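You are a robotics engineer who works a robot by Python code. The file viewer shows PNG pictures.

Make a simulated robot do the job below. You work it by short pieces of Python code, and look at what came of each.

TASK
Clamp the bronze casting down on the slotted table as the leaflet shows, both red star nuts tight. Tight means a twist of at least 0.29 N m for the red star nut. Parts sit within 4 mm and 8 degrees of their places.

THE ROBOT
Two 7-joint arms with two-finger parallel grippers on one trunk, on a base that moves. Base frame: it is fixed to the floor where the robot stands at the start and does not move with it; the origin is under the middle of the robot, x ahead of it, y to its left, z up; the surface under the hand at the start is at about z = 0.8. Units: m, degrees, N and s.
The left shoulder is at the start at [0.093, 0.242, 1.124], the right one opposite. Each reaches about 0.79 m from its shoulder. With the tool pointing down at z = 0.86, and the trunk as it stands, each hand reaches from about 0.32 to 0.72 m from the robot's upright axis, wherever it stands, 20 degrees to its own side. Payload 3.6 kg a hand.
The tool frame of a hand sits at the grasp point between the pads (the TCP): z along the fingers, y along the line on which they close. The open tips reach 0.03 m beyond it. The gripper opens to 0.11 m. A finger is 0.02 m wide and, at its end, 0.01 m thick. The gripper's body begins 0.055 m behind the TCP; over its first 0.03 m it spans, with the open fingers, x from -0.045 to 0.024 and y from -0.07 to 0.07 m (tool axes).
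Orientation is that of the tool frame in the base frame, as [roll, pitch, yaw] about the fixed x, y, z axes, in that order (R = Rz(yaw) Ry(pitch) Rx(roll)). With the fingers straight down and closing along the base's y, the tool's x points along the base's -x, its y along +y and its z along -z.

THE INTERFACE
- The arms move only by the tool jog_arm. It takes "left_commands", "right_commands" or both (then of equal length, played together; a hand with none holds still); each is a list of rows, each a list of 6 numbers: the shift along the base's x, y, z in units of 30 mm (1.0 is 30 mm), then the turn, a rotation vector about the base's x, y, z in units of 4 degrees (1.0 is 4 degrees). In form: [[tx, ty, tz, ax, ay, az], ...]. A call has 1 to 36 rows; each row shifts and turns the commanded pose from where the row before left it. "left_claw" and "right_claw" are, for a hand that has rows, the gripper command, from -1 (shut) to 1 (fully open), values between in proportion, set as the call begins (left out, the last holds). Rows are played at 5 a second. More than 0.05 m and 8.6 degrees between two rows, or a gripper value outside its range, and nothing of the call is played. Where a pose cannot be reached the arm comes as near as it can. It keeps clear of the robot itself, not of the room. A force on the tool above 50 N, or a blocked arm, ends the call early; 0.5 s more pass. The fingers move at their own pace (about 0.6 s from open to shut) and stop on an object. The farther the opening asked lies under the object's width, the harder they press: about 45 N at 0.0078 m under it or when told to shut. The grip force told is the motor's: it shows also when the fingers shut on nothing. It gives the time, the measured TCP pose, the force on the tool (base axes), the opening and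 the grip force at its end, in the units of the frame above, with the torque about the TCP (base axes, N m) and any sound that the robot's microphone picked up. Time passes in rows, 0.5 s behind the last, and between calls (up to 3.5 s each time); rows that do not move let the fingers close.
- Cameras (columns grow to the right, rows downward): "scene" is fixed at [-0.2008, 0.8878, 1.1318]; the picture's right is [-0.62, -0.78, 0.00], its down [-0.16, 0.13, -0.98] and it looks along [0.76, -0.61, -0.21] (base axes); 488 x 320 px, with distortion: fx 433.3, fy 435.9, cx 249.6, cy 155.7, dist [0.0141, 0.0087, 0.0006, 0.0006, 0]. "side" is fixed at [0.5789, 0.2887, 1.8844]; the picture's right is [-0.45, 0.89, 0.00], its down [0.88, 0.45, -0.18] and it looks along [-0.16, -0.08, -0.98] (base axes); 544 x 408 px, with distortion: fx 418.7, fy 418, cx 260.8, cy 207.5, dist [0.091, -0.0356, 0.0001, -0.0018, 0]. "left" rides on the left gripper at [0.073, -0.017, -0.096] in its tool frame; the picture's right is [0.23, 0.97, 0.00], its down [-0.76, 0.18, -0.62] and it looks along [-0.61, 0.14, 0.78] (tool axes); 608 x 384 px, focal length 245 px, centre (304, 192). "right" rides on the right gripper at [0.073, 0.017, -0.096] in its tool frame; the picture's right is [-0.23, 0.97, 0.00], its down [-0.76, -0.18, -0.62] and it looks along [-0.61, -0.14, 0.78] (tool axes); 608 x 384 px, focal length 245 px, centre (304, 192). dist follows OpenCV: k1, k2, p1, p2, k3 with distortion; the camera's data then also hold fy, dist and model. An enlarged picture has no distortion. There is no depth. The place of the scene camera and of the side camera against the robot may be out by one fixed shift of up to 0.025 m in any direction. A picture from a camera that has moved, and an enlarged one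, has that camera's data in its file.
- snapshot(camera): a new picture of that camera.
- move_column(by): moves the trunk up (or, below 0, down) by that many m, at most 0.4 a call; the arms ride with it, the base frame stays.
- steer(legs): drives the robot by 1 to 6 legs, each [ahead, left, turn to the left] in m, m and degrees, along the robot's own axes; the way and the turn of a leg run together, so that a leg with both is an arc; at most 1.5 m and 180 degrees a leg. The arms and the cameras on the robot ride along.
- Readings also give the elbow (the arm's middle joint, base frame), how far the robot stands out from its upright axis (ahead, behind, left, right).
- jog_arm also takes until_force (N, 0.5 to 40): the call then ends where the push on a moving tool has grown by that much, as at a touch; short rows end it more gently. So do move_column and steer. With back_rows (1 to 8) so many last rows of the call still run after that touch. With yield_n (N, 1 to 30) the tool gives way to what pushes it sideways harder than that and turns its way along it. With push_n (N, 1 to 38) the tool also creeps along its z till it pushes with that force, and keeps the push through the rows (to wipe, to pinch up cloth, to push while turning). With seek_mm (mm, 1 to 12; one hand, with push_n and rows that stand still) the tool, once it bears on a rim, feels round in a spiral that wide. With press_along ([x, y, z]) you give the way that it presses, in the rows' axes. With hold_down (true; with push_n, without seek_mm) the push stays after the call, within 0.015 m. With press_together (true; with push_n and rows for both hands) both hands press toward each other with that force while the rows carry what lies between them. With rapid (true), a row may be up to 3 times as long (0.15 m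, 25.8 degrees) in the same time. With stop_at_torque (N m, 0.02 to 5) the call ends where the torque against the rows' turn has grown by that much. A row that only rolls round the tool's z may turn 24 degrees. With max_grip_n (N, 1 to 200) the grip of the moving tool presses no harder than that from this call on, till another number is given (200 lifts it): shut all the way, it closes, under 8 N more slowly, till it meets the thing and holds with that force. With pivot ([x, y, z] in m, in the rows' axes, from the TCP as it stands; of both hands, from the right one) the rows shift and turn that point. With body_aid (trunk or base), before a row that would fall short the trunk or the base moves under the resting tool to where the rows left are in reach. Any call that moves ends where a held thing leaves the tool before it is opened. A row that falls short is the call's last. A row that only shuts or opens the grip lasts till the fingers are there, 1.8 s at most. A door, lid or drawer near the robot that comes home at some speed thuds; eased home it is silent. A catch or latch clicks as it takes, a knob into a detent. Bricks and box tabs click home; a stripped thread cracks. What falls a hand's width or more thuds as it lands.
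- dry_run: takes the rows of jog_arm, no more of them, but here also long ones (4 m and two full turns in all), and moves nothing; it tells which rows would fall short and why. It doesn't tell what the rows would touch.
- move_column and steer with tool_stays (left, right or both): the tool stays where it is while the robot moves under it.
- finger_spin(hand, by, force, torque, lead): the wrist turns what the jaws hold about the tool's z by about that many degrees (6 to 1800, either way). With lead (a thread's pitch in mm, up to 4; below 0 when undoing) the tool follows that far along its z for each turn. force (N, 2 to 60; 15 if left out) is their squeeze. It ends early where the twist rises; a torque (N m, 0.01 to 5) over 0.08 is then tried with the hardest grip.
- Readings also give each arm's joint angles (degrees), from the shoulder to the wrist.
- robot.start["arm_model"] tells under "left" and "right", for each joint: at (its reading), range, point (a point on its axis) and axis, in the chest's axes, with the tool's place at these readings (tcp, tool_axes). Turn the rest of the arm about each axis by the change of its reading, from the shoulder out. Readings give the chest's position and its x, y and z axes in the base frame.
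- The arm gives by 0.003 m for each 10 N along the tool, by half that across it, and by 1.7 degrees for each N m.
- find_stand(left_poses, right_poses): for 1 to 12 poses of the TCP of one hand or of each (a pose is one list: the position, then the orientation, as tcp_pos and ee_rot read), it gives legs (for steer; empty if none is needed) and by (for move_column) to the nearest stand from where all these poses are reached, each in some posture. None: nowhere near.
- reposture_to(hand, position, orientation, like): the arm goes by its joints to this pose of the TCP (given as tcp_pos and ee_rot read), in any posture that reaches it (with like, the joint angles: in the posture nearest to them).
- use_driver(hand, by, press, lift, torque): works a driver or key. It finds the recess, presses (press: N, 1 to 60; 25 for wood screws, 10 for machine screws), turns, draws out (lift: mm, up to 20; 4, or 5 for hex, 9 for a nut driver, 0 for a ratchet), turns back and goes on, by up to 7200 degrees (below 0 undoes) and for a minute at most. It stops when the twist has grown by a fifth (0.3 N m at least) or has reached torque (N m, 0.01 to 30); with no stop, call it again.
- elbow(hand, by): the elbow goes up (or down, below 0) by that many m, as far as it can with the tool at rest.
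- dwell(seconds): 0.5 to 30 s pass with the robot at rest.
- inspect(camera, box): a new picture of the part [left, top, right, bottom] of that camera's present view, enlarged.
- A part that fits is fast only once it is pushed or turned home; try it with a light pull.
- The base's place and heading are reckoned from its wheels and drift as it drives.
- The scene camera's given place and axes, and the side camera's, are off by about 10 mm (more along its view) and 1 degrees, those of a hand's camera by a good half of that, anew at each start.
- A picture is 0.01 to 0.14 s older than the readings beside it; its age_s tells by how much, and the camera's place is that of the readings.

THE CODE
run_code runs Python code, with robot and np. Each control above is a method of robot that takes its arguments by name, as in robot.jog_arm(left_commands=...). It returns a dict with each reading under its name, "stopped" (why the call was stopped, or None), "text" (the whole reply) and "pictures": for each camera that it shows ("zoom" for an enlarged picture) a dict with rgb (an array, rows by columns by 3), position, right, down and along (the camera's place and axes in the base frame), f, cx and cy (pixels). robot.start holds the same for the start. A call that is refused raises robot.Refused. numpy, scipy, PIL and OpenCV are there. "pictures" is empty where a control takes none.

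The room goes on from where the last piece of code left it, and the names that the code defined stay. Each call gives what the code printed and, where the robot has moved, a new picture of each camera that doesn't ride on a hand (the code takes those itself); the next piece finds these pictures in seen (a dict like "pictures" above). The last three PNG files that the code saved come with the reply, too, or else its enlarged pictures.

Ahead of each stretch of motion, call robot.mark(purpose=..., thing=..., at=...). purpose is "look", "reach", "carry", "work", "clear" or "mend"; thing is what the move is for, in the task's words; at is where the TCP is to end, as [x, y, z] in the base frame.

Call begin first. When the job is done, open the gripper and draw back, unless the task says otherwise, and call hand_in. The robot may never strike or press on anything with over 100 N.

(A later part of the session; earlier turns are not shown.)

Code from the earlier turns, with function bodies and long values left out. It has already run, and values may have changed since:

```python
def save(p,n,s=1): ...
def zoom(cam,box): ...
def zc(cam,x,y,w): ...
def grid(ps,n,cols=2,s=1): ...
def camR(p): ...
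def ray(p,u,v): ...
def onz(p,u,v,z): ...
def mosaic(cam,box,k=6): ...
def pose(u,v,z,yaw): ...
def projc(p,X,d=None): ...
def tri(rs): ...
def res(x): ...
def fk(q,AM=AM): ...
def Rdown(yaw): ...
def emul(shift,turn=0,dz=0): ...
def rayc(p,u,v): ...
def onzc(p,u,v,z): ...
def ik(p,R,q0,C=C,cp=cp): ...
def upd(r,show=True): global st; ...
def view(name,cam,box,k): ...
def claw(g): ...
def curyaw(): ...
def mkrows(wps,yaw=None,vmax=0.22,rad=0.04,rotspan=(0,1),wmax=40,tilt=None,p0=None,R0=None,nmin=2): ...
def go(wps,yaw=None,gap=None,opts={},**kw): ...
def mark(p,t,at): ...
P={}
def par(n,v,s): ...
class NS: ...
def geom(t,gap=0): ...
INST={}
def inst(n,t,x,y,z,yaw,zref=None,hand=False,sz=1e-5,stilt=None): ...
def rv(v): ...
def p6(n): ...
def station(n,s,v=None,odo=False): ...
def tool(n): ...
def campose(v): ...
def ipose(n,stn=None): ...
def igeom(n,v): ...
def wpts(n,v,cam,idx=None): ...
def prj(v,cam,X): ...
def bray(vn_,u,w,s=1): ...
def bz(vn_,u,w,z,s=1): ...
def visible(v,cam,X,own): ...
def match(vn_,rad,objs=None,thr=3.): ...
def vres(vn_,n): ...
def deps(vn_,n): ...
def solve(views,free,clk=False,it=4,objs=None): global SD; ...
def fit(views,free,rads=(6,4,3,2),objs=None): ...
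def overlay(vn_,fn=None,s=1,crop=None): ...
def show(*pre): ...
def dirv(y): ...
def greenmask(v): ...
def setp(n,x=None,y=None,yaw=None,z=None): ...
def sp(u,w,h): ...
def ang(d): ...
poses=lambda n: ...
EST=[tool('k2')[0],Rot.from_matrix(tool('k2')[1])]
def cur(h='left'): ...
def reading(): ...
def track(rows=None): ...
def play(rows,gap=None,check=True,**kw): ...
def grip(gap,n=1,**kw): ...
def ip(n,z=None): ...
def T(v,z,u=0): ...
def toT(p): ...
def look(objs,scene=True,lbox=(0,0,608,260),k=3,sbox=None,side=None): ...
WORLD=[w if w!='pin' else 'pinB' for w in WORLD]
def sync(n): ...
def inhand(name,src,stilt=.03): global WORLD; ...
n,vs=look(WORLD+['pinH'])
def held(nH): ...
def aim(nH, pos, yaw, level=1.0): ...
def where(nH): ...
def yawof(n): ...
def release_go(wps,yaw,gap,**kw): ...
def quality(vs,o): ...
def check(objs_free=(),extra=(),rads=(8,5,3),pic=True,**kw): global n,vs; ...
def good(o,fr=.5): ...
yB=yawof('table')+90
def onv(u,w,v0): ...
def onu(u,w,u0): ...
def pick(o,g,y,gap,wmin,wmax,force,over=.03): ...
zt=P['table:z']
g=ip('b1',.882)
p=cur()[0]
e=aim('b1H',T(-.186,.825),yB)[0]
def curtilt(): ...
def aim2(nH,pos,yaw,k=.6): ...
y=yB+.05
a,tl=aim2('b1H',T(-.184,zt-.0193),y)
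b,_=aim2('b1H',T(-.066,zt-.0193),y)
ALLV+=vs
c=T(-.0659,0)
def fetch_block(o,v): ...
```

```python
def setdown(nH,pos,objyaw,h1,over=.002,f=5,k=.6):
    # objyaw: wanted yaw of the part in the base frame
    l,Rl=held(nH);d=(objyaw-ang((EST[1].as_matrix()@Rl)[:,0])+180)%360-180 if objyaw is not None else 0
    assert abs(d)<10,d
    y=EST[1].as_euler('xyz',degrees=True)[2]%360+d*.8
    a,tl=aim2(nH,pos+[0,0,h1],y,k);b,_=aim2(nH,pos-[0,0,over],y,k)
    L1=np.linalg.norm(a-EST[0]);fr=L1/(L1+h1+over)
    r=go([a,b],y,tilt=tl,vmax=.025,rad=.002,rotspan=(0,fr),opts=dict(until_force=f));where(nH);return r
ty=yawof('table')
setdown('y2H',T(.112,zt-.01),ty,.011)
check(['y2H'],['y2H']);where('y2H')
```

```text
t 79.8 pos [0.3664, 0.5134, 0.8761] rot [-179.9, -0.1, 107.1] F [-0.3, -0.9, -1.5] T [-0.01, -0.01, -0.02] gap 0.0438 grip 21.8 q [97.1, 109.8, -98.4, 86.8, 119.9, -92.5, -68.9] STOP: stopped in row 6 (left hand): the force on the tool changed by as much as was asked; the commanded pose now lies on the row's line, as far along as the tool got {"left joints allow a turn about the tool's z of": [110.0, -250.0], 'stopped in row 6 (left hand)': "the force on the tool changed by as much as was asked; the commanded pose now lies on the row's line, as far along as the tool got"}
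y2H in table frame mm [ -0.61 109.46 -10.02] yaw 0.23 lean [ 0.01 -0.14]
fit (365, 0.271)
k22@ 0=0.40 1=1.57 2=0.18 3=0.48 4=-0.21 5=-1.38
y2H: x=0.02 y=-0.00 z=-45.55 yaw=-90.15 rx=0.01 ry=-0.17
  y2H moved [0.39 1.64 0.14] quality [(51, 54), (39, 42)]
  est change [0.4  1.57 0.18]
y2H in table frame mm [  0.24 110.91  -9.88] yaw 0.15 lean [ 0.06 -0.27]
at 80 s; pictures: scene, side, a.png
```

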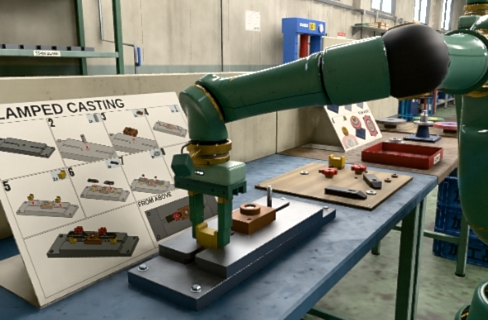

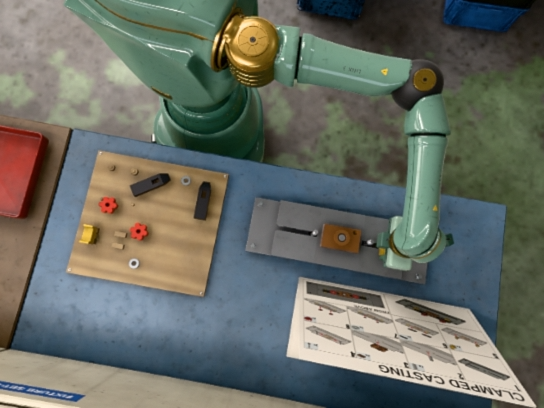

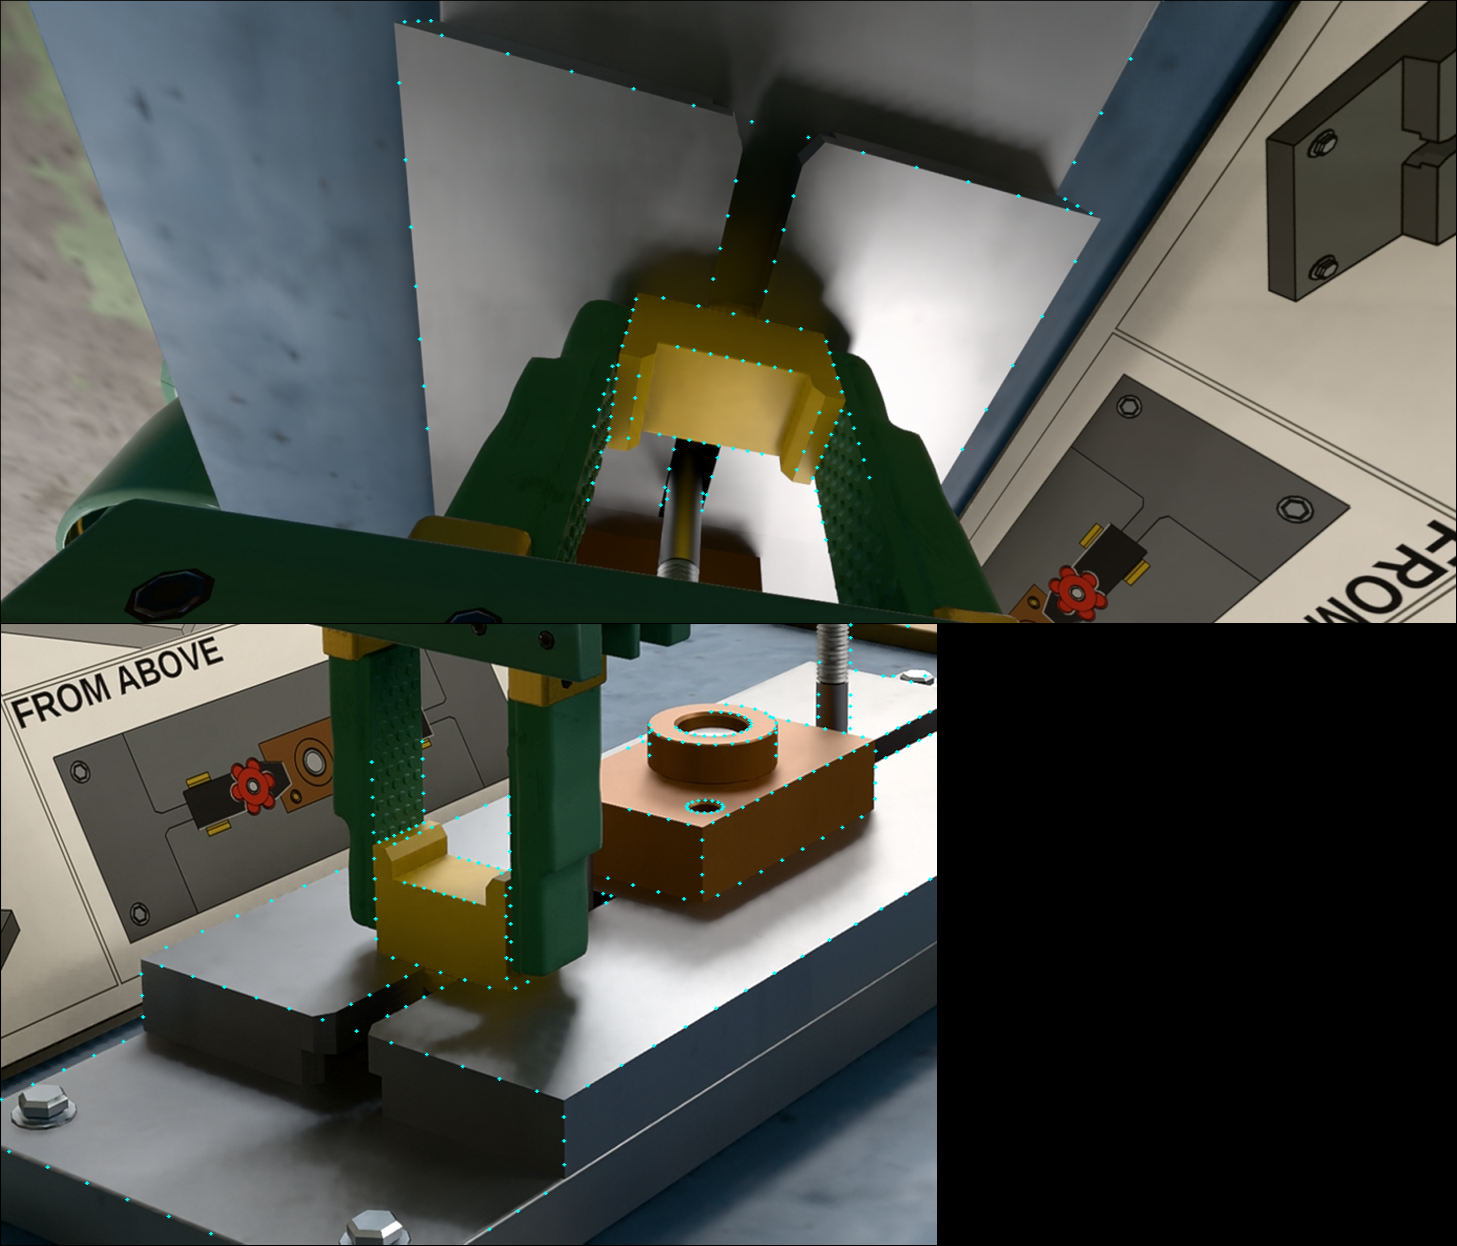

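```python
def placed(name,nH,z):
    l,Rl=held(nH);R=EST[1].as_matrix();c=EST[0]+R@l;inst(name,INST[nH]['t'],c[0],c[1],z,ang((R@Rl)[:,0]),'table:z');WORLD.append(name)
placed('yL','y2H',-.01)
fetch_block('y1',-.112)
```

```text
t 84.8 pos [0.668, -0.1471, 0.8949] rot [179.9, 0.0, 106.5] F [1.1, -0.3, 0.0] T [0.03, 0.01, 0.04] gap 0.0636 grip 0.1 q [90.4, 9.0, -80.2, 72.5, 115.2, -115.4, 26.9] STOP: None {"left joints allow a turn about the tool's z of": [210.0, -180.0]}
  read-pred mm [-1.29 -1.29 -0.52] deg [ 0.02 -0.13 -0.07]
fit (709, 0.257)
k23@ 0=-0.49 1=0.52 2=-0.12 3=0.15 4=0.27 5=-0.32
y1: x=669.09 y=-146.06 yaw=16.54
  y1 moved [-0.09 -0.05  0.  ] quality [(47, 55), (55, 60)]
  est change [-0.49  0.52 -0.12]
t 85.9 pos [0.6685, -0.1463, 0.8552] rot [180.0, 0.1, 106.5] F [0.0, -0.6, -0.4] T [0.0, 0.0, -0.01] gap 0.0636 grip 0.1 q [86.1, 8.4, -80.5, 70.4, 109.3, -111.4, 23.1] STOP: None {"left joints allow a turn about the tool's z of": [200.0, -180.0]}
  read-pred mm [-0.41  0.75 -0.55] deg [-0.05 -0.06 -0.09]
fit (771, 0.263)
k24@ 0=0.04 1=-0.33 2=0.65 3=-0.28 4=-0.01 5=-0.03
y1: x=669.02 y=-146.01 yaw=16.76
  y1 moved [-0.07  0.05  0.  ] quality [(50, 54), (57, 60)]
  est change [-0.16  0.04  0.37]
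grasp err [-0.3714  0.4164  0.0943]
t 87.3 pos [0.6692, -0.1457, 0.8566] rot [180.0, 0.0, 106.5] F [-0.7, 0.5, 2.3] T [0.02, -0.02, 0.05] gap 0.0437 grip 21.4 q [86.2, 8.2, -80.4, 70.1, 109.5, -111.5, 23.0] STOP: None {'left_mean force': [-0.27, 0.28, 0.46], 'right_mean force': [0.07, 0.16, 0.04], "left joints allow a turn about the tool's z of": [200.0, -180.0]}
  read-pred mm [0.71 0.44 0.12] deg [ 0.12  0.06 -0.07]
y1H: x=-0.54 y=0.00 z=-46.46 yaw=-89.73 rx=0.00 ry=0.00
t 90.7 pos [0.4306, 0.3016, 0.8935] rot [180.0, 0.1, 107.0] F [0.4, 1.2, -1.7] T [0.02, 0.02, 0.0] gap 0.0437 grip 21.6 q [80.3, 103.5, -80.3, 125.3, 115.4, -92.9, -22.9] STOP: None {"left joints allow a turn about the tool's z of": [150.0, -200.0]}
  read-pred mm [ 0.67 -0.4  -0.34] deg [-0.14 -0.11  0.28]
fit (655, 0.368)
k25@ 0=0.04 1=0.07 2=1.10 3=1.38 4=-1.98 5=2.11
y1H: x=-0.19 y=0.06 z=-46.19 yaw=-90.27 rx=0.05 ry=-0.20
  y1H moved [-0.03  0.45  1.37] quality [(40, 54), (29, 38)]
  est change [ 0.38 -0.13  0.93]
y1H in table frame mm [   0.69 -112.28    9.03] yaw 0.13 lean [-0.14 -0.08]
at 91 s; pictures: scene, side, a.png
```

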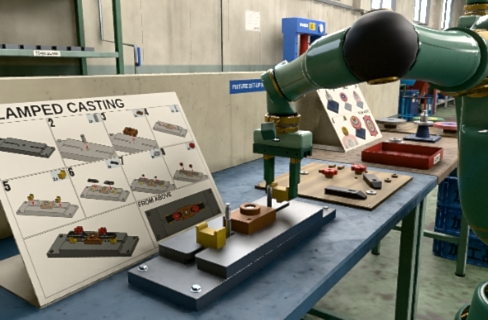

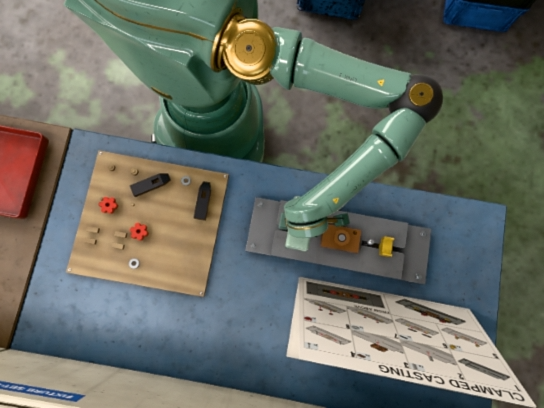

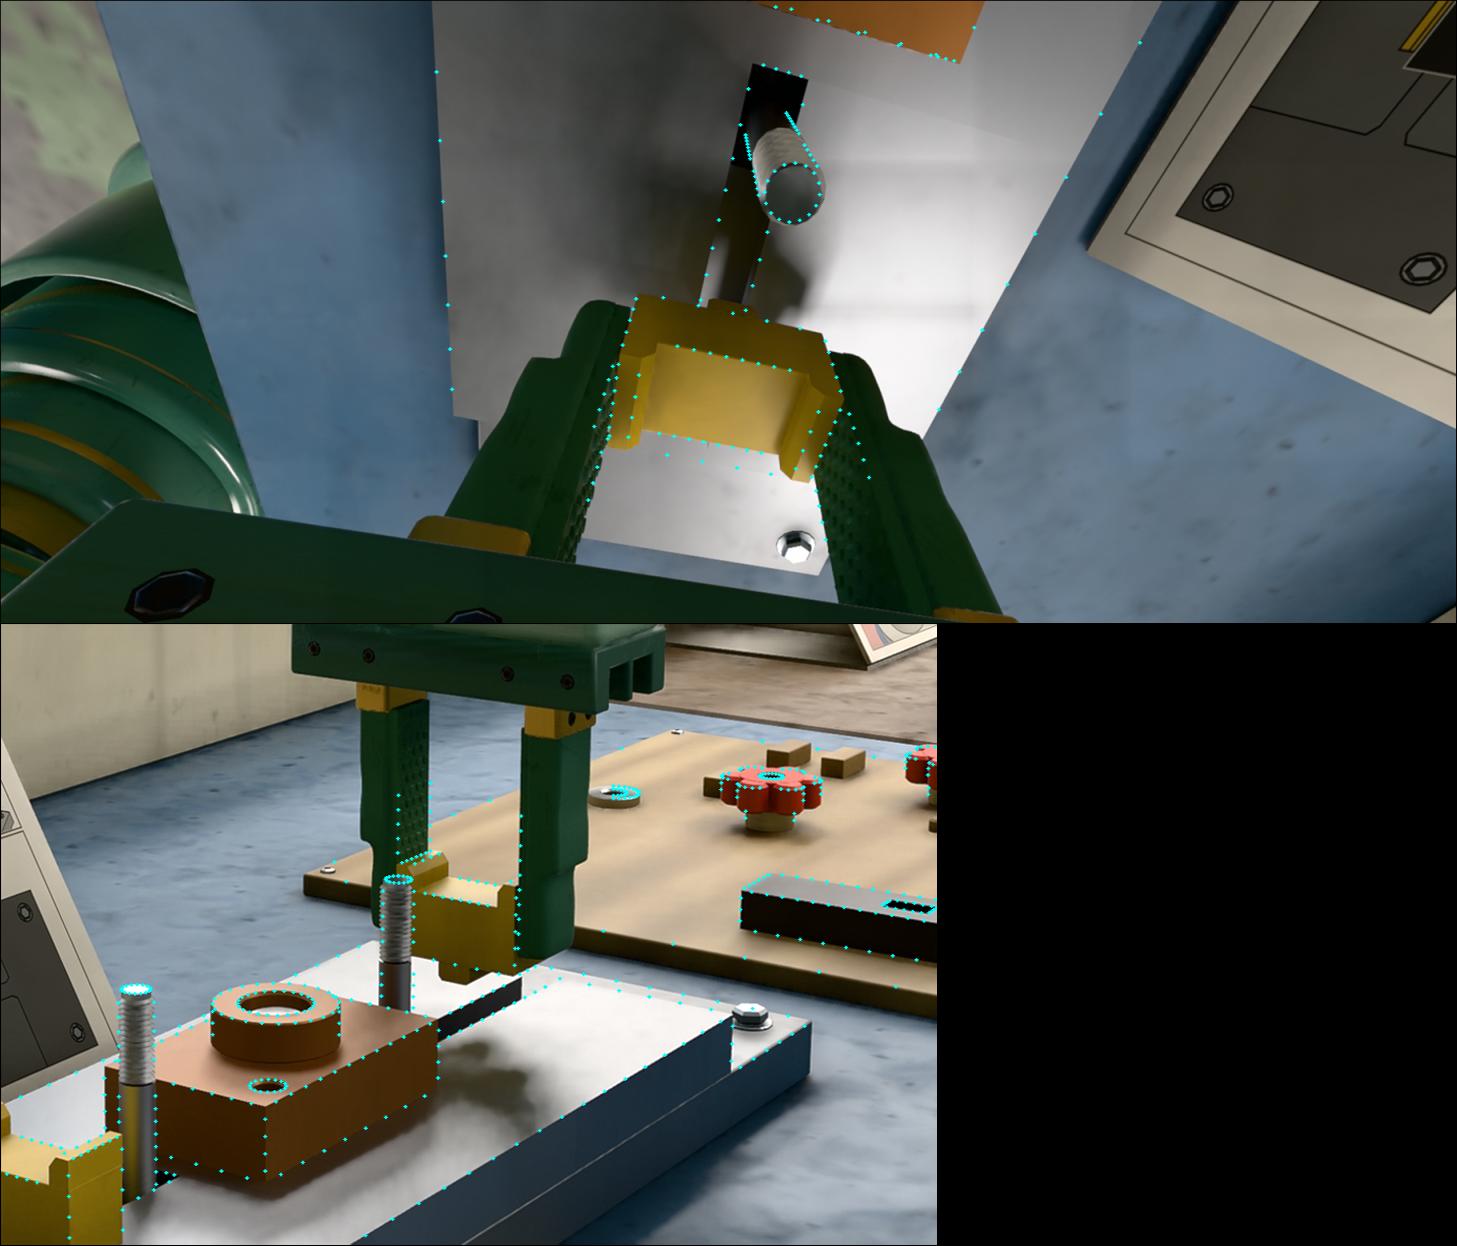

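```python
ALLV+=['left19','scene19','left21','scene21','left22','scene22','left23','scene23']+vs
print(fit(ALLV,lambda q:True,(3,2)));show('mount#','table:','board:','castT:','bL:','bR:','yL:','y1H:','nut.','wash.','strap.');sync(n);where('y1H')
for o in ['castT','bL','bR','yL']: print(o,toT(ip(o)))
zt=P['table:z'];ty=yawof('table');yB=ty+90
setdown('y1H',T(-.112,zt-.01),ty,.011)
check(['y1H','bR'],['y1H']);where('y1H')
```

```text
(17363, 0.18)
mount# 0=-0.12 1=3.87 2=7.98 3=15.57 4=9.05 5=1.72 f=0.13
table: x=397.72 y=409.04 z=839.41 yaw=16.74
board: x=573.41 y=-36.84 z=809.24 yaw=16.76
castT: x=397.99 y=408.95 yaw=106.98
bL: x=378.35 y=472.35 yaw=16.68
bR: x=417.18 y=346.50 yaw=16.67
yL: x=366.18 y=515.19 yaw=16.84
y1H: x=-0.15 y=0.16 z=-46.32 yaw=-90.06 rx=0.16 ry=-0.23
nut. h=23.48 ri=5.25 R=15.41 rl=6.99 hl=12.00 rh=10.94
wash. r=12.09 ri=6.34 h=4.94
strap. x0=-63.96 x1=15.99 x2=35.97 w=15.01 w2=8.97 h=15.97 h2=6.95 sa=-9.44 sb=9.40 sw=5.58
y1H in table frame mm [   0.86 -112.      9.02] yaw 0.14 lean [ 0.16 -0.04]
castT [ 0.2334 -0.1569  0.    ]
bL [ -0.3133  66.2053 -20.    ]
bR [  0.623  -65.4925 -20.    ]
yL [  0.3649 110.7413 -10.    ]
t 92.8 pos [0.4296, 0.3006, 0.8773] rot [179.9, 0.1, 107.0] F [-1.0, 0.1, -1.6] T [-0.01, 0.01, 0.04] gap 0.0437 grip 21.9 q [78.8, 102.8, -82.7, 124.9, 111.5, -88.7, -24.1] STOP: stopped in row 7 (left hand): the force on the tool changed by as much as was asked; the commanded pose now lies on the row's line, as far along as the tool got {"left joints allow a turn about the tool's z of": [150.0, -200.0], 'stopped in row 7 (left hand)': "the force on the tool changed by as much as was asked; the commanded pose now lies on the row's line, as far along as the tool got"}
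y1H in table frame mm [  -0.13 -113.19   -9.29] yaw 0.2 lean [ 0.08 -0.09]
fit (580, 0.216)
k26@ 0=-0.17 1=0.87 2=-0.41 3=1.02 4=-0.46 5=-0.18
y1H: x=-0.11 y=0.02 z=-46.61 yaw=-90.07 rx=-0.00 ry=-0.47
bR: x=417.09 y=346.97 yaw=16.68
  y1H moved [-0.02  1.01 -0.69] quality [(48, 54), (30, 34)]
  bR moved [-0.08  0.47  0.  ] quality [(14, 42), (20, 33)]
  est change [-0.17  0.87 -0.41]
y1H in table frame mm [   0.14 -112.22   -9.98] yaw 0.18 lean [-0.13 -0.38]
at 93 s; pictures: scene, side, a.png
```

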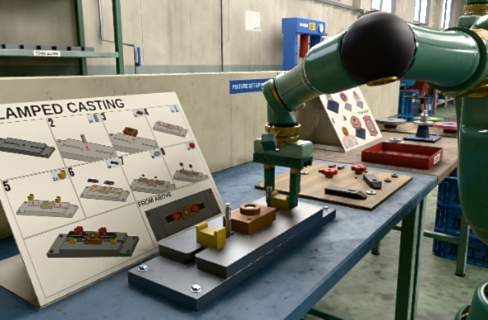

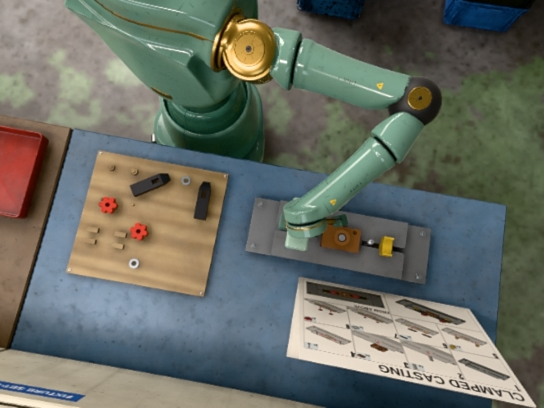

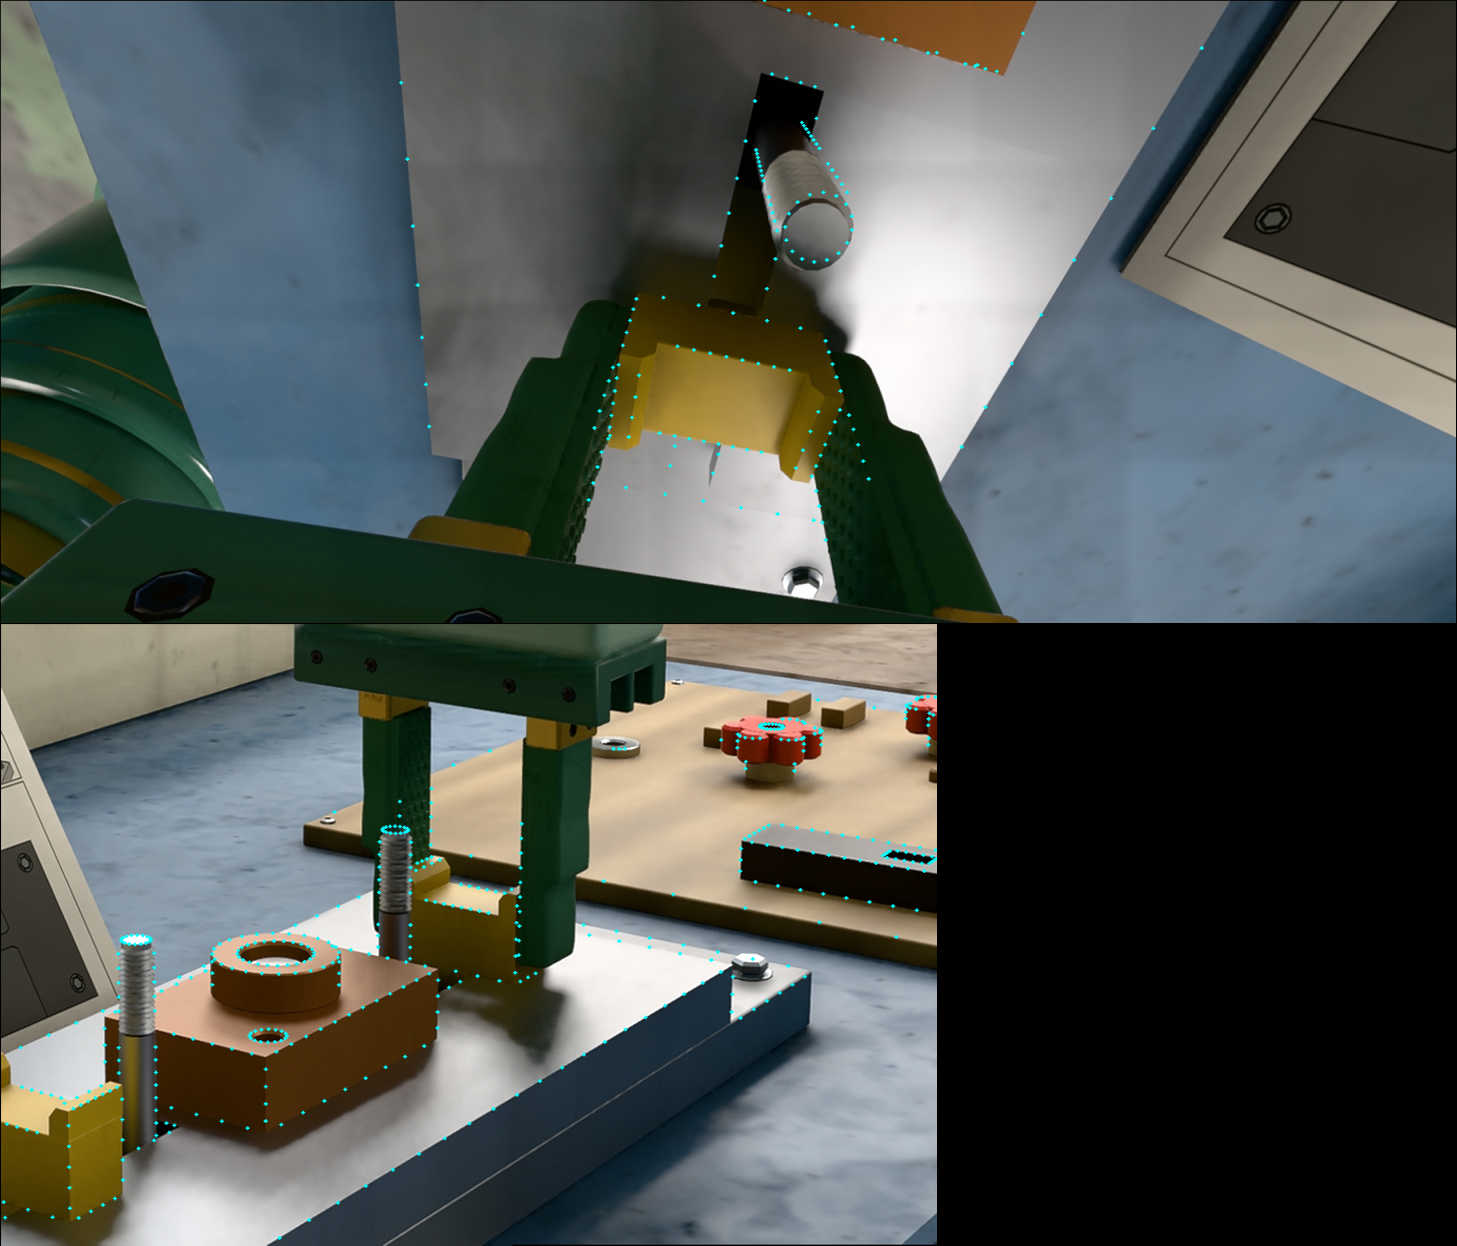

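```python
ALLV+=vs
placed('yR','y1H',-.01)
c=T(-.066,0,.0006);setp('bR',c[0],c[1]);print(fit(['left25','scene25','left26','scene26','scene21','scene22'],lambda q:q.startswith(('bR:x','bR:y')),(3,2),objs=['bR']),toT(ip('bR')),quality(vs,'bR'))
pegs=[sp(325,134,.008),sp(232,117,.008),sp(318,272,.005),sp(190,249,.005)]
def gpos(o): return ip(o,P['board:z']+.0335)-.018*dirv(yawof(o))
for q in pegs: print('peg rel. s1 grip',(rv([0,0,-P['s1:yaw']])@(q-gpos('s1')))[:2]*1000)
def fetch_strap(o,b,yy):
    p,R=cur();g=gpos(o);mark('reach','black strap',g);y=yawof(o)
    release_go([[p[0],p[1],.95],g*[1,1,0]+[0,0,.94],g+[0,0,.035]],y,.06,rad=.03,rotspan=(.15,.92),vmax=.22)
    check([o]);good(o)
    pick(o,gpos(o),y,.048,.026,.032,40,over=.02)
    p=cur()[0];e=aim(o+'H',ip(b,zt+.056+.008),yy)[0];mark('carry','black strap',aim(o+'H',ip(b,zt+.022),yy)[0])
    go([[p[0],p[1],.968],[e[0],e[1],.968],e],yy,rad=[.05,.025],rotspan=(.12,.9),vmax=.22)
    check([o+'H'],[o+'H']);where(o+'H');print('bolt',toT(ip(b)),quality(vs,b))
fetch_strap('s2','bL',yB+180)
```

```text
(178, 0.494) [  0.8049 -65.9976 -20.    ] [(21, 42), (21, 33)]
peg rel. s1 grip [-23.1215  47.7726]
peg rel. s1 grip [-71.9558  80.7694]
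peg rel. s1 grip [-58.0902 -30.7558]
peg rel. s1 grip [-124.7677   13.7938]
t 96.8 pos [0.4681, 0.0581, 0.8784] rot [-179.9, 0.2, -161.9] F [-0.2, 0.1, 0.2] T [0.01, 0.03, 0.01] gap 0.0596 grip 0.1 q [77.0, 60.2, -76.1, 137.4, 113.8, -114.5, 131.0] STOP: None {"left joints allow a turn about the tool's z of": [330.0, -40.0]}
  read-pred mm [ 0.16 -0.15  0.22] deg [ 0.01 -0.28 -0.17]
fit (774, 0.201)
k27@ 0=-0.98 1=0.41 2=1.71 3=1.12 4=0.73 5=-0.38
s2: x=450.93 y=53.24 yaw=198.24
  s2 moved [-0.01  0.01  0.  ] quality [(74, 81), (80, 81)]
  est change [-0.9   0.33  1.83]
t 98.2 pos [0.4682, 0.0585, 0.8423] rot [-179.7, -0.2, -162.0] F [-0.6, 0.6, 0.1] T [-0.01, -0.03, 0.0] gap 0.0469 grip 0.2 q [70.8, 59.5, -76.9, 134.5, 105.3, -110.3, 126.7] STOP: None {"left joints allow a turn about the tool's z of": [320.0, -40.0]}
  read-pred mm [ 0.62  0.11 -1.28] deg [-0.28  0.17 -0.24]
fit (657, 0.23)
k28@ 0=0.10 1=-0.05 2=-0.49 3=0.17 4=-0.20 5=0.32
s2: x=450.83 y=53.34 yaw=198.27
  s2 moved [-0.1  0.1  0. ] quality [(51, 69), (69, 70)]
  est change [ 0.41  0.01 -1.13]
grasp err [ 0.7205  0.0629 -1.7717]
t 99.2 pos [0.4681, 0.0586, 0.842] rot [-179.8, -0.4, -162.0] F [-0.2, 0.5, -0.5] T [0.01, 0.01, -0.04] gap 0.0297 grip 40.2 q [70.8, 59.5, -77.0, 134.5, 105.4, -110.3, 126.8] STOP: None {'left_mean force': [0.09, -0.12, -0.26], 'right_mean force': [0.02, -0.08, 0.16], "left joints allow a turn about the tool's z of": [320.0, -40.0]}
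  read-pred mm [-0.27  0.14  0.19] deg [ 0.04  0.15 -0.01]
s2H: x=18.49 y=0.00 z=-31.92 yaw=0.23 rx=0.00 ry=0.00
t 102.9 pos [0.3744, 0.4915, 0.9354] rot [179.7, 0.1, -73.2] F [0.6, -0.7, -3.5] T [0.01, -0.01, 0.01] gap 0.0297 grip 40.5 q [93.6, 112.2, -85.4, 94.1, 125.9, -105.2, 121.9] STOP: None {"left joints allow a turn about the tool's z of": [320.0, -50.0]}
  read-pred mm [ 0.64  1.69 -0.65] deg [0.06 0.3  0.04]
fit (547, 0.17)
k29@ 0=-0.45 1=-0.79 2=0.25 3=-0.32 4=0.06 5=0.03
s2H: x=18.53 y=-0.05 z=-31.42 yaw=0.27 rx=-0.04 ry=0.27
  s2H moved [-0.49 -0.85  0.75] quality [(56, 65), (46, 49)]
  est change [-0.45 -0.79  0.25]
s2H in table frame mm [-0.07 67.04 64.06] yaw -89.69 lean [ 0.32 -0.4 ]
bolt [ -0.3133  66.2053 -20.    ] [(0, 0), (17, 21)]
at 103 s; pictures: scene, side, a.png
```

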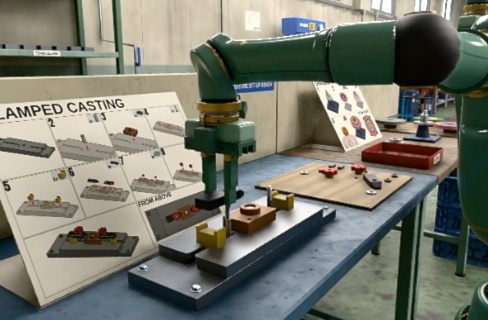

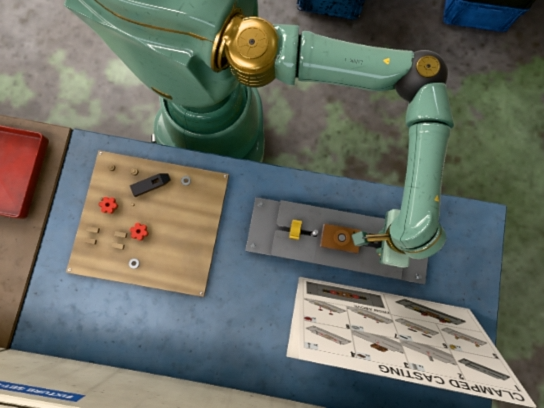

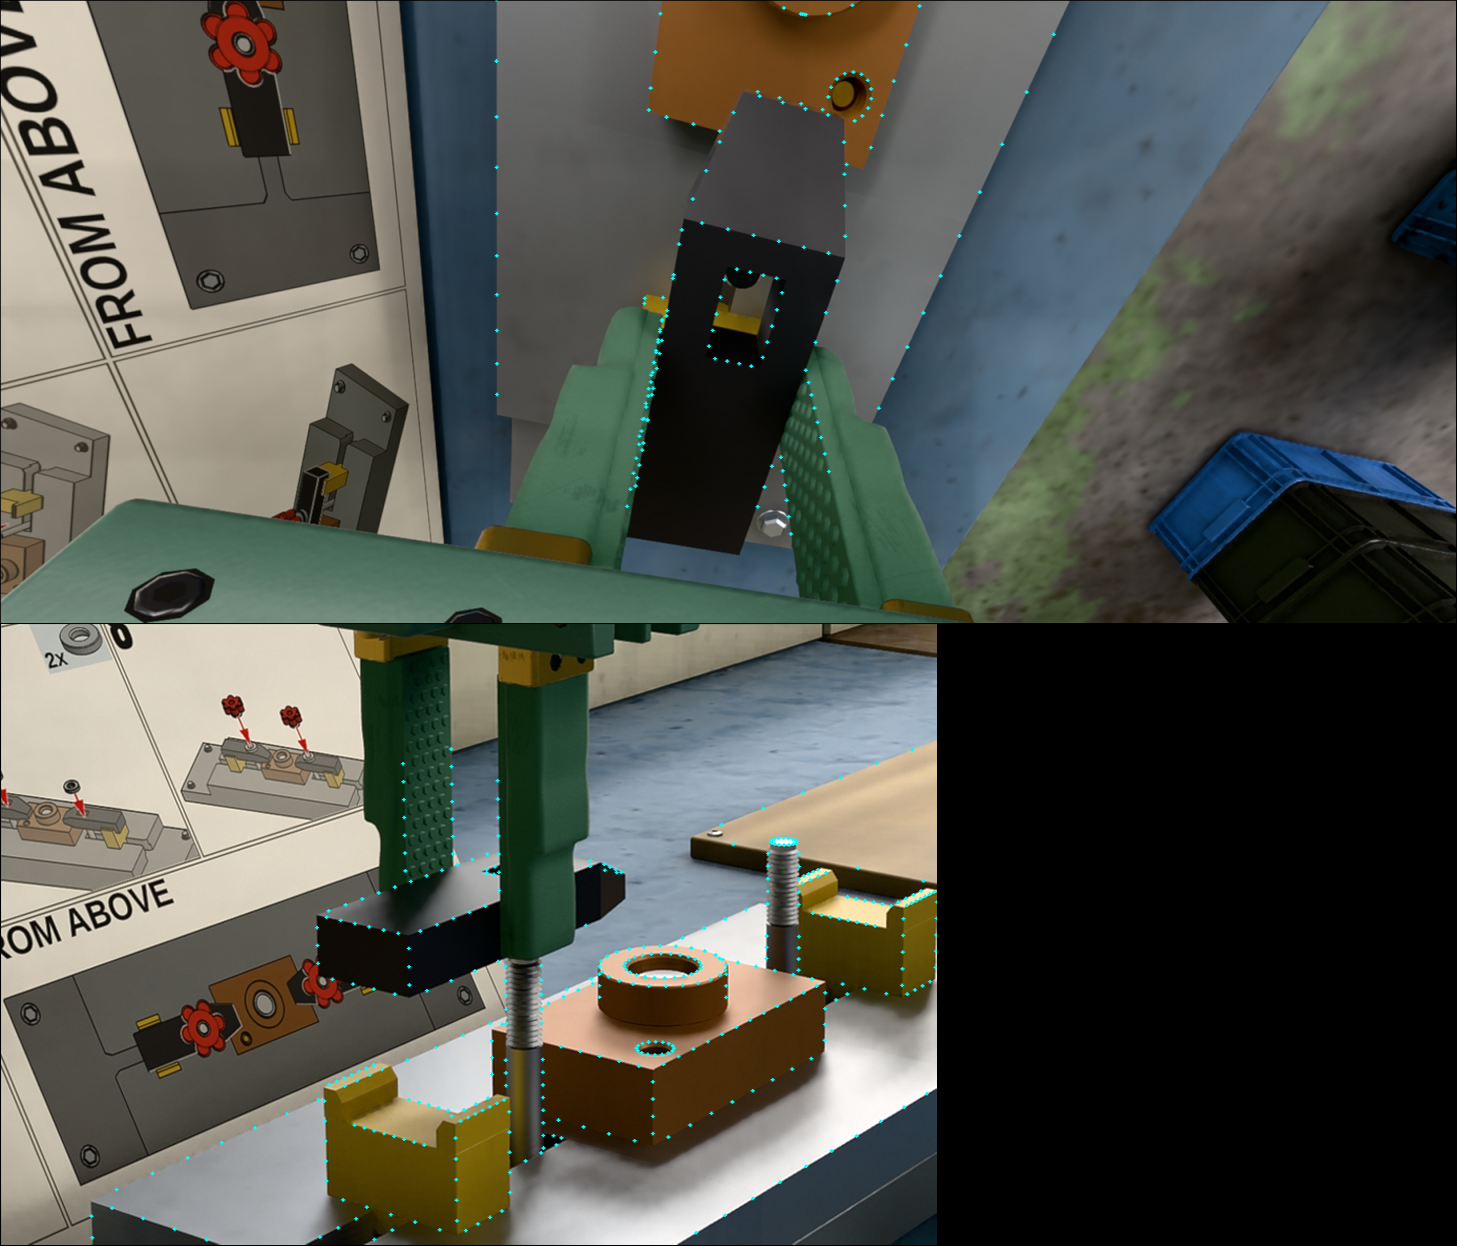

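```python
ALLV+=['left27','scene27']+vs
setdown('s2H',T(.0662,zt+.022,-.0002),ty-90.3,.037)
check(['s2H'],['s2H']);where('s2H')
```

```text
t 105.4 pos [0.3731, 0.4885, 0.8937] rot [-179.8, -0.2, -73.5] F [0.5, 0.8, -0.2] T [-0.13, 0.0, -0.01] gap 0.0297 grip 40.0 q [96.7, 111.6, -95.0, 93.7, 120.5, -95.9, 117.3] STOP: None {"left joints allow a turn about the tool's z of": [310.0, -60.0]}
  read-pred mm [-0.08 -0.96  3.  ] deg [ 0.01 -0.32  0.19]
s2H in table frame mm [-0.32 65.26 23.03] yaw -89.99 lean [-0.19 -0.08]
fit (502, 0.175)
k30@ 0=-0.29 1=0.41 2=-0.86 3=0.10 4=0.33 5=-1.12
s2H: x=18.53 y=-0.03 z=-31.34 yaw=0.29 rx=0.07 ry=0.27
  s2H moved [-0.29  0.41 -0.78] quality [(43, 51), (44, 44)]
  est change [-0.29  0.41 -0.86]
s2H in table frame mm [-0.48 65.74 22.25] yaw -90.03 lean [-0.28 -0.09]
at 105 s; pictures: scene, side, a.png
```

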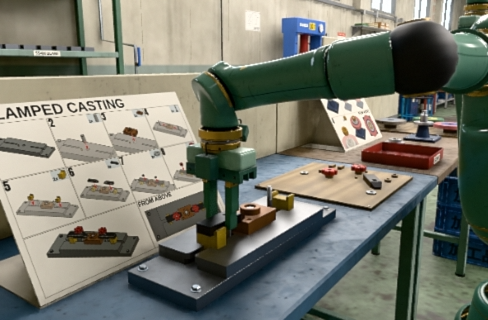

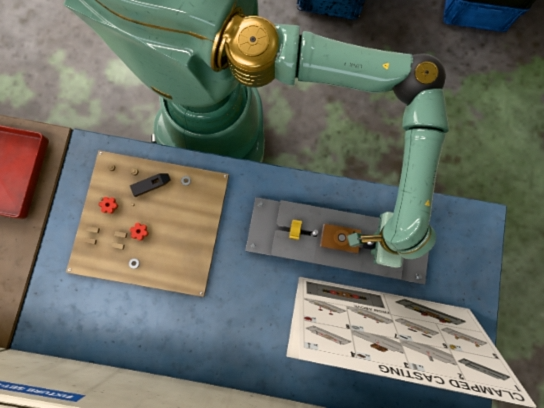

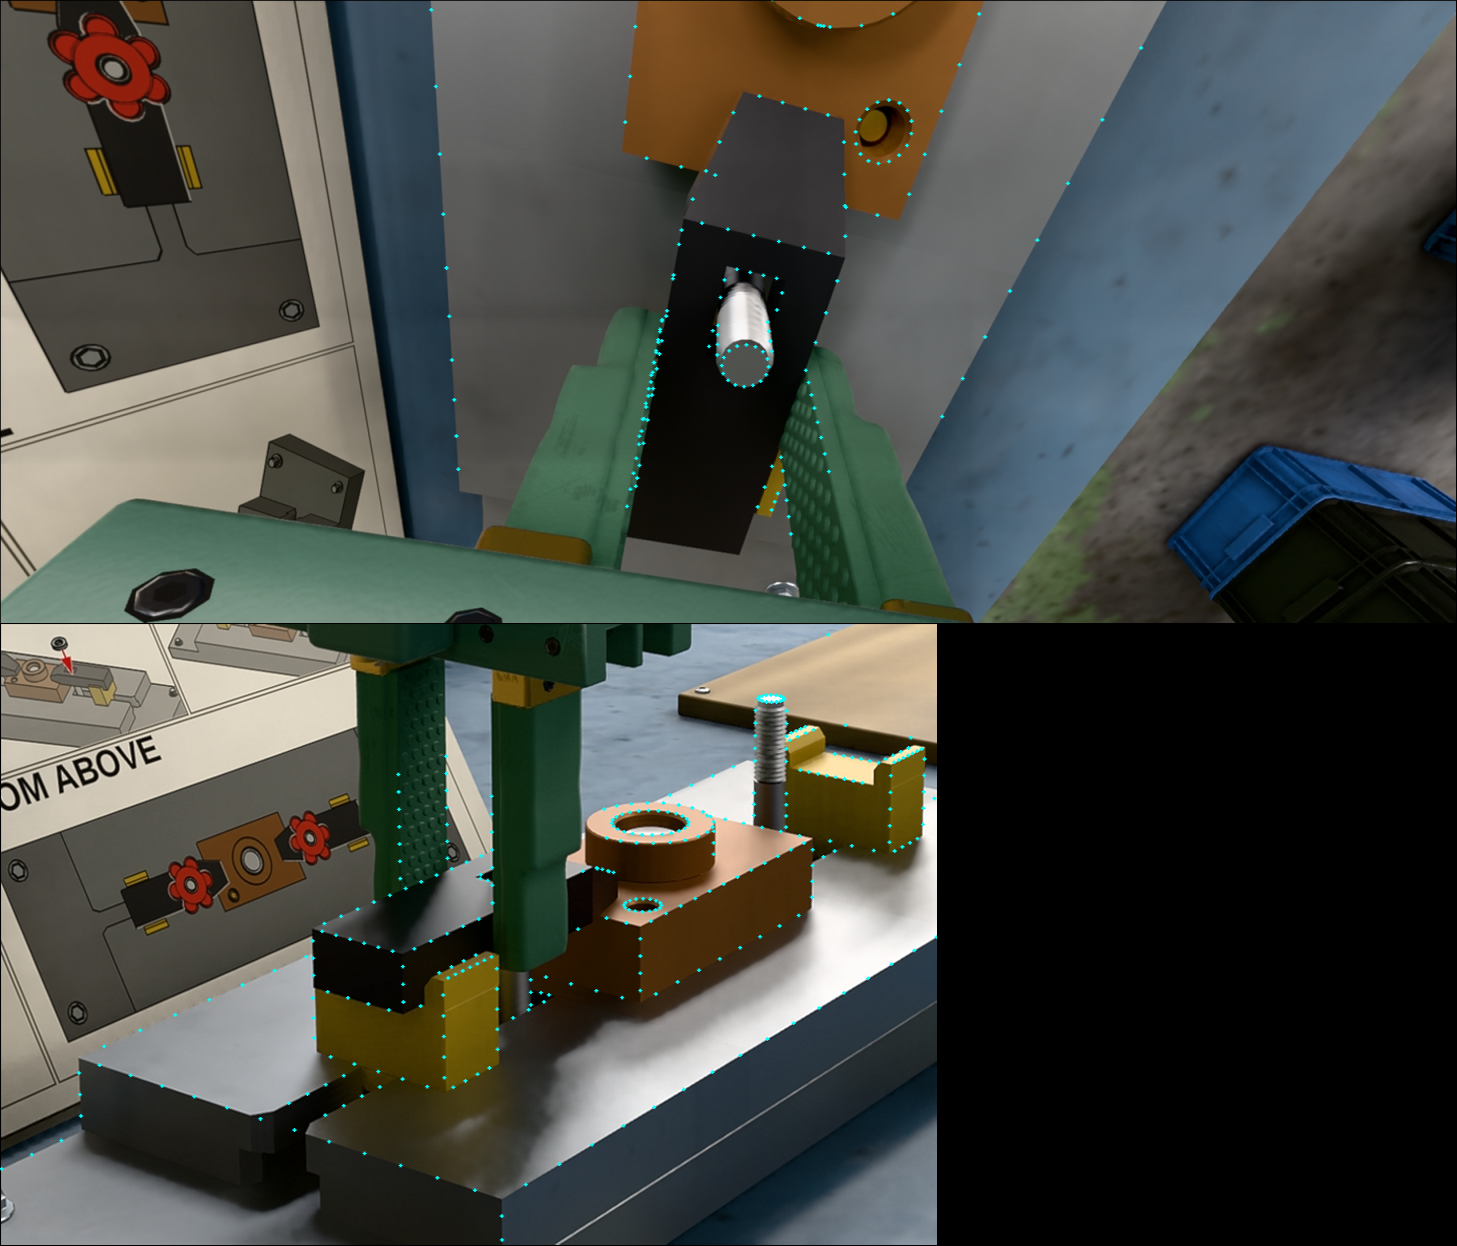

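```python
placed('sL','s2H',.022);EST[0][2]-=.002
fetch_strap('s1','bR',yB)
```

```text
t 111.1 pos [0.49, -0.0847, 0.8792] rot [-180.0, 0.1, 140.9] F [-0.5, 0.0, -0.7] T [0.02, -0.02, -0.02] gap 0.0598 grip 0.0 q [83.3, 29.7, -82.6, 123.9, 116.4, -120.0, 93.7] STOP: None {"left joints allow a turn about the tool's z of": [290.0, -90.0]}
  read-pred mm [-0.72 -0.14  0.72] deg [-0.02 -0.08  0.09]
fit (502, 0.21)
k31@ 0=-0.15 1=-0.40 2=-0.34 3=-0.01 4=0.45 5=-0.25
s1: x=476.34 y=-72.49 yaw=140.73
  s1 moved [-0.23  0.21  0.  ] quality [(80, 81), (79, 81)]
  est change [-0.51 -0.47  0.02]
t 112.4 pos [0.4899, -0.0831, 0.8431] rot [-179.9, 0.1, 140.9] F [0.0, -0.4, -0.1] T [-0.01, -0.03, -0.01] gap 0.0477 grip 0.0 q [77.7, 29.8, -83.5, 121.8, 109.1, -118.0, 90.2] STOP: None {"left joints allow a turn about the tool's z of": [280.0, -90.0]}
  read-pred mm [-0.01  0.37 -0.44] deg [-0.09 -0.04  0.15]
fit (458, 0.182)
k32@ 0=0.11 1=-0.31 2=0.07 3=0.15 4=0.14 5=-0.25
s1: x=476.28 y=-72.44 yaw=140.77
  s1 moved [-0.06  0.05  0.  ] quality [(68, 71), (72, 72)]
  est change [ 0.1  -0.13 -0.15]
grasp err [ 0.0934  0.0554 -0.3658]
t 113.5 pos [0.49, -0.0837, 0.843] rot [-179.9, 0.0, 140.9] F [-1.2, 0.6, 1.6] T [-0.12, -0.13, -0.01] gap 0.0293 grip 39.5 q [77.8, 29.9, -83.5, 121.8, 109.3, -118.0, 90.1] STOP: None {'left_mean force': [-0.58, 0.04, 0.31], 'right_mean force': [0.0, 0.08, 0.09], "left joints allow a turn about the tool's z of": [280.0, -90.0]}
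  read-pred mm [-0.36  0.37  0.75] deg [ 0.02  0.11 -0.01]
s1H: x=17.87 y=0.00 z=-33.50 yaw=-0.07 rx=0.00 ry=0.00
t 116.8 pos [0.4231, 0.329, 0.9356] rot [179.8, -0.3, 106.7] F [0.2, -0.2, -2.9] T [0.02, 0.01, 0.02] gap 0.0293 grip 40.2 q [80.5, 107.5, -73.3, 122.9, 124.1, -100.6, -26.3] STOP: None {"left joints allow a turn about the tool's z of": [150.0, -250.0]}
  read-pred mm [ 1.08  0.2  -1.56] deg [ 0.31 -0.09 -0.17]
fit (604, 0.251)
k33@ 0=-0.71 1=-0.34 2=1.28 3=-0.69 4=1.79 5=-0.10
s1H: x=17.48 y=0.05 z=-33.22 yaw=0.06 rx=0.06 ry=-0.17
  s1H moved [-0.71 -0.76  1.56] quality [(43, 51), (51, 61)]
  est change [-0.71 -0.34  1.28]
s1H in table frame mm [  1.16 -66.48  64.08] yaw 89.88 lean [-0.   -0.44]
bolt [  0.8049 -65.9976 -20.    ] [(0, 0), (23, 28)]
at 117 s; pictures: scene, side, a.png
```

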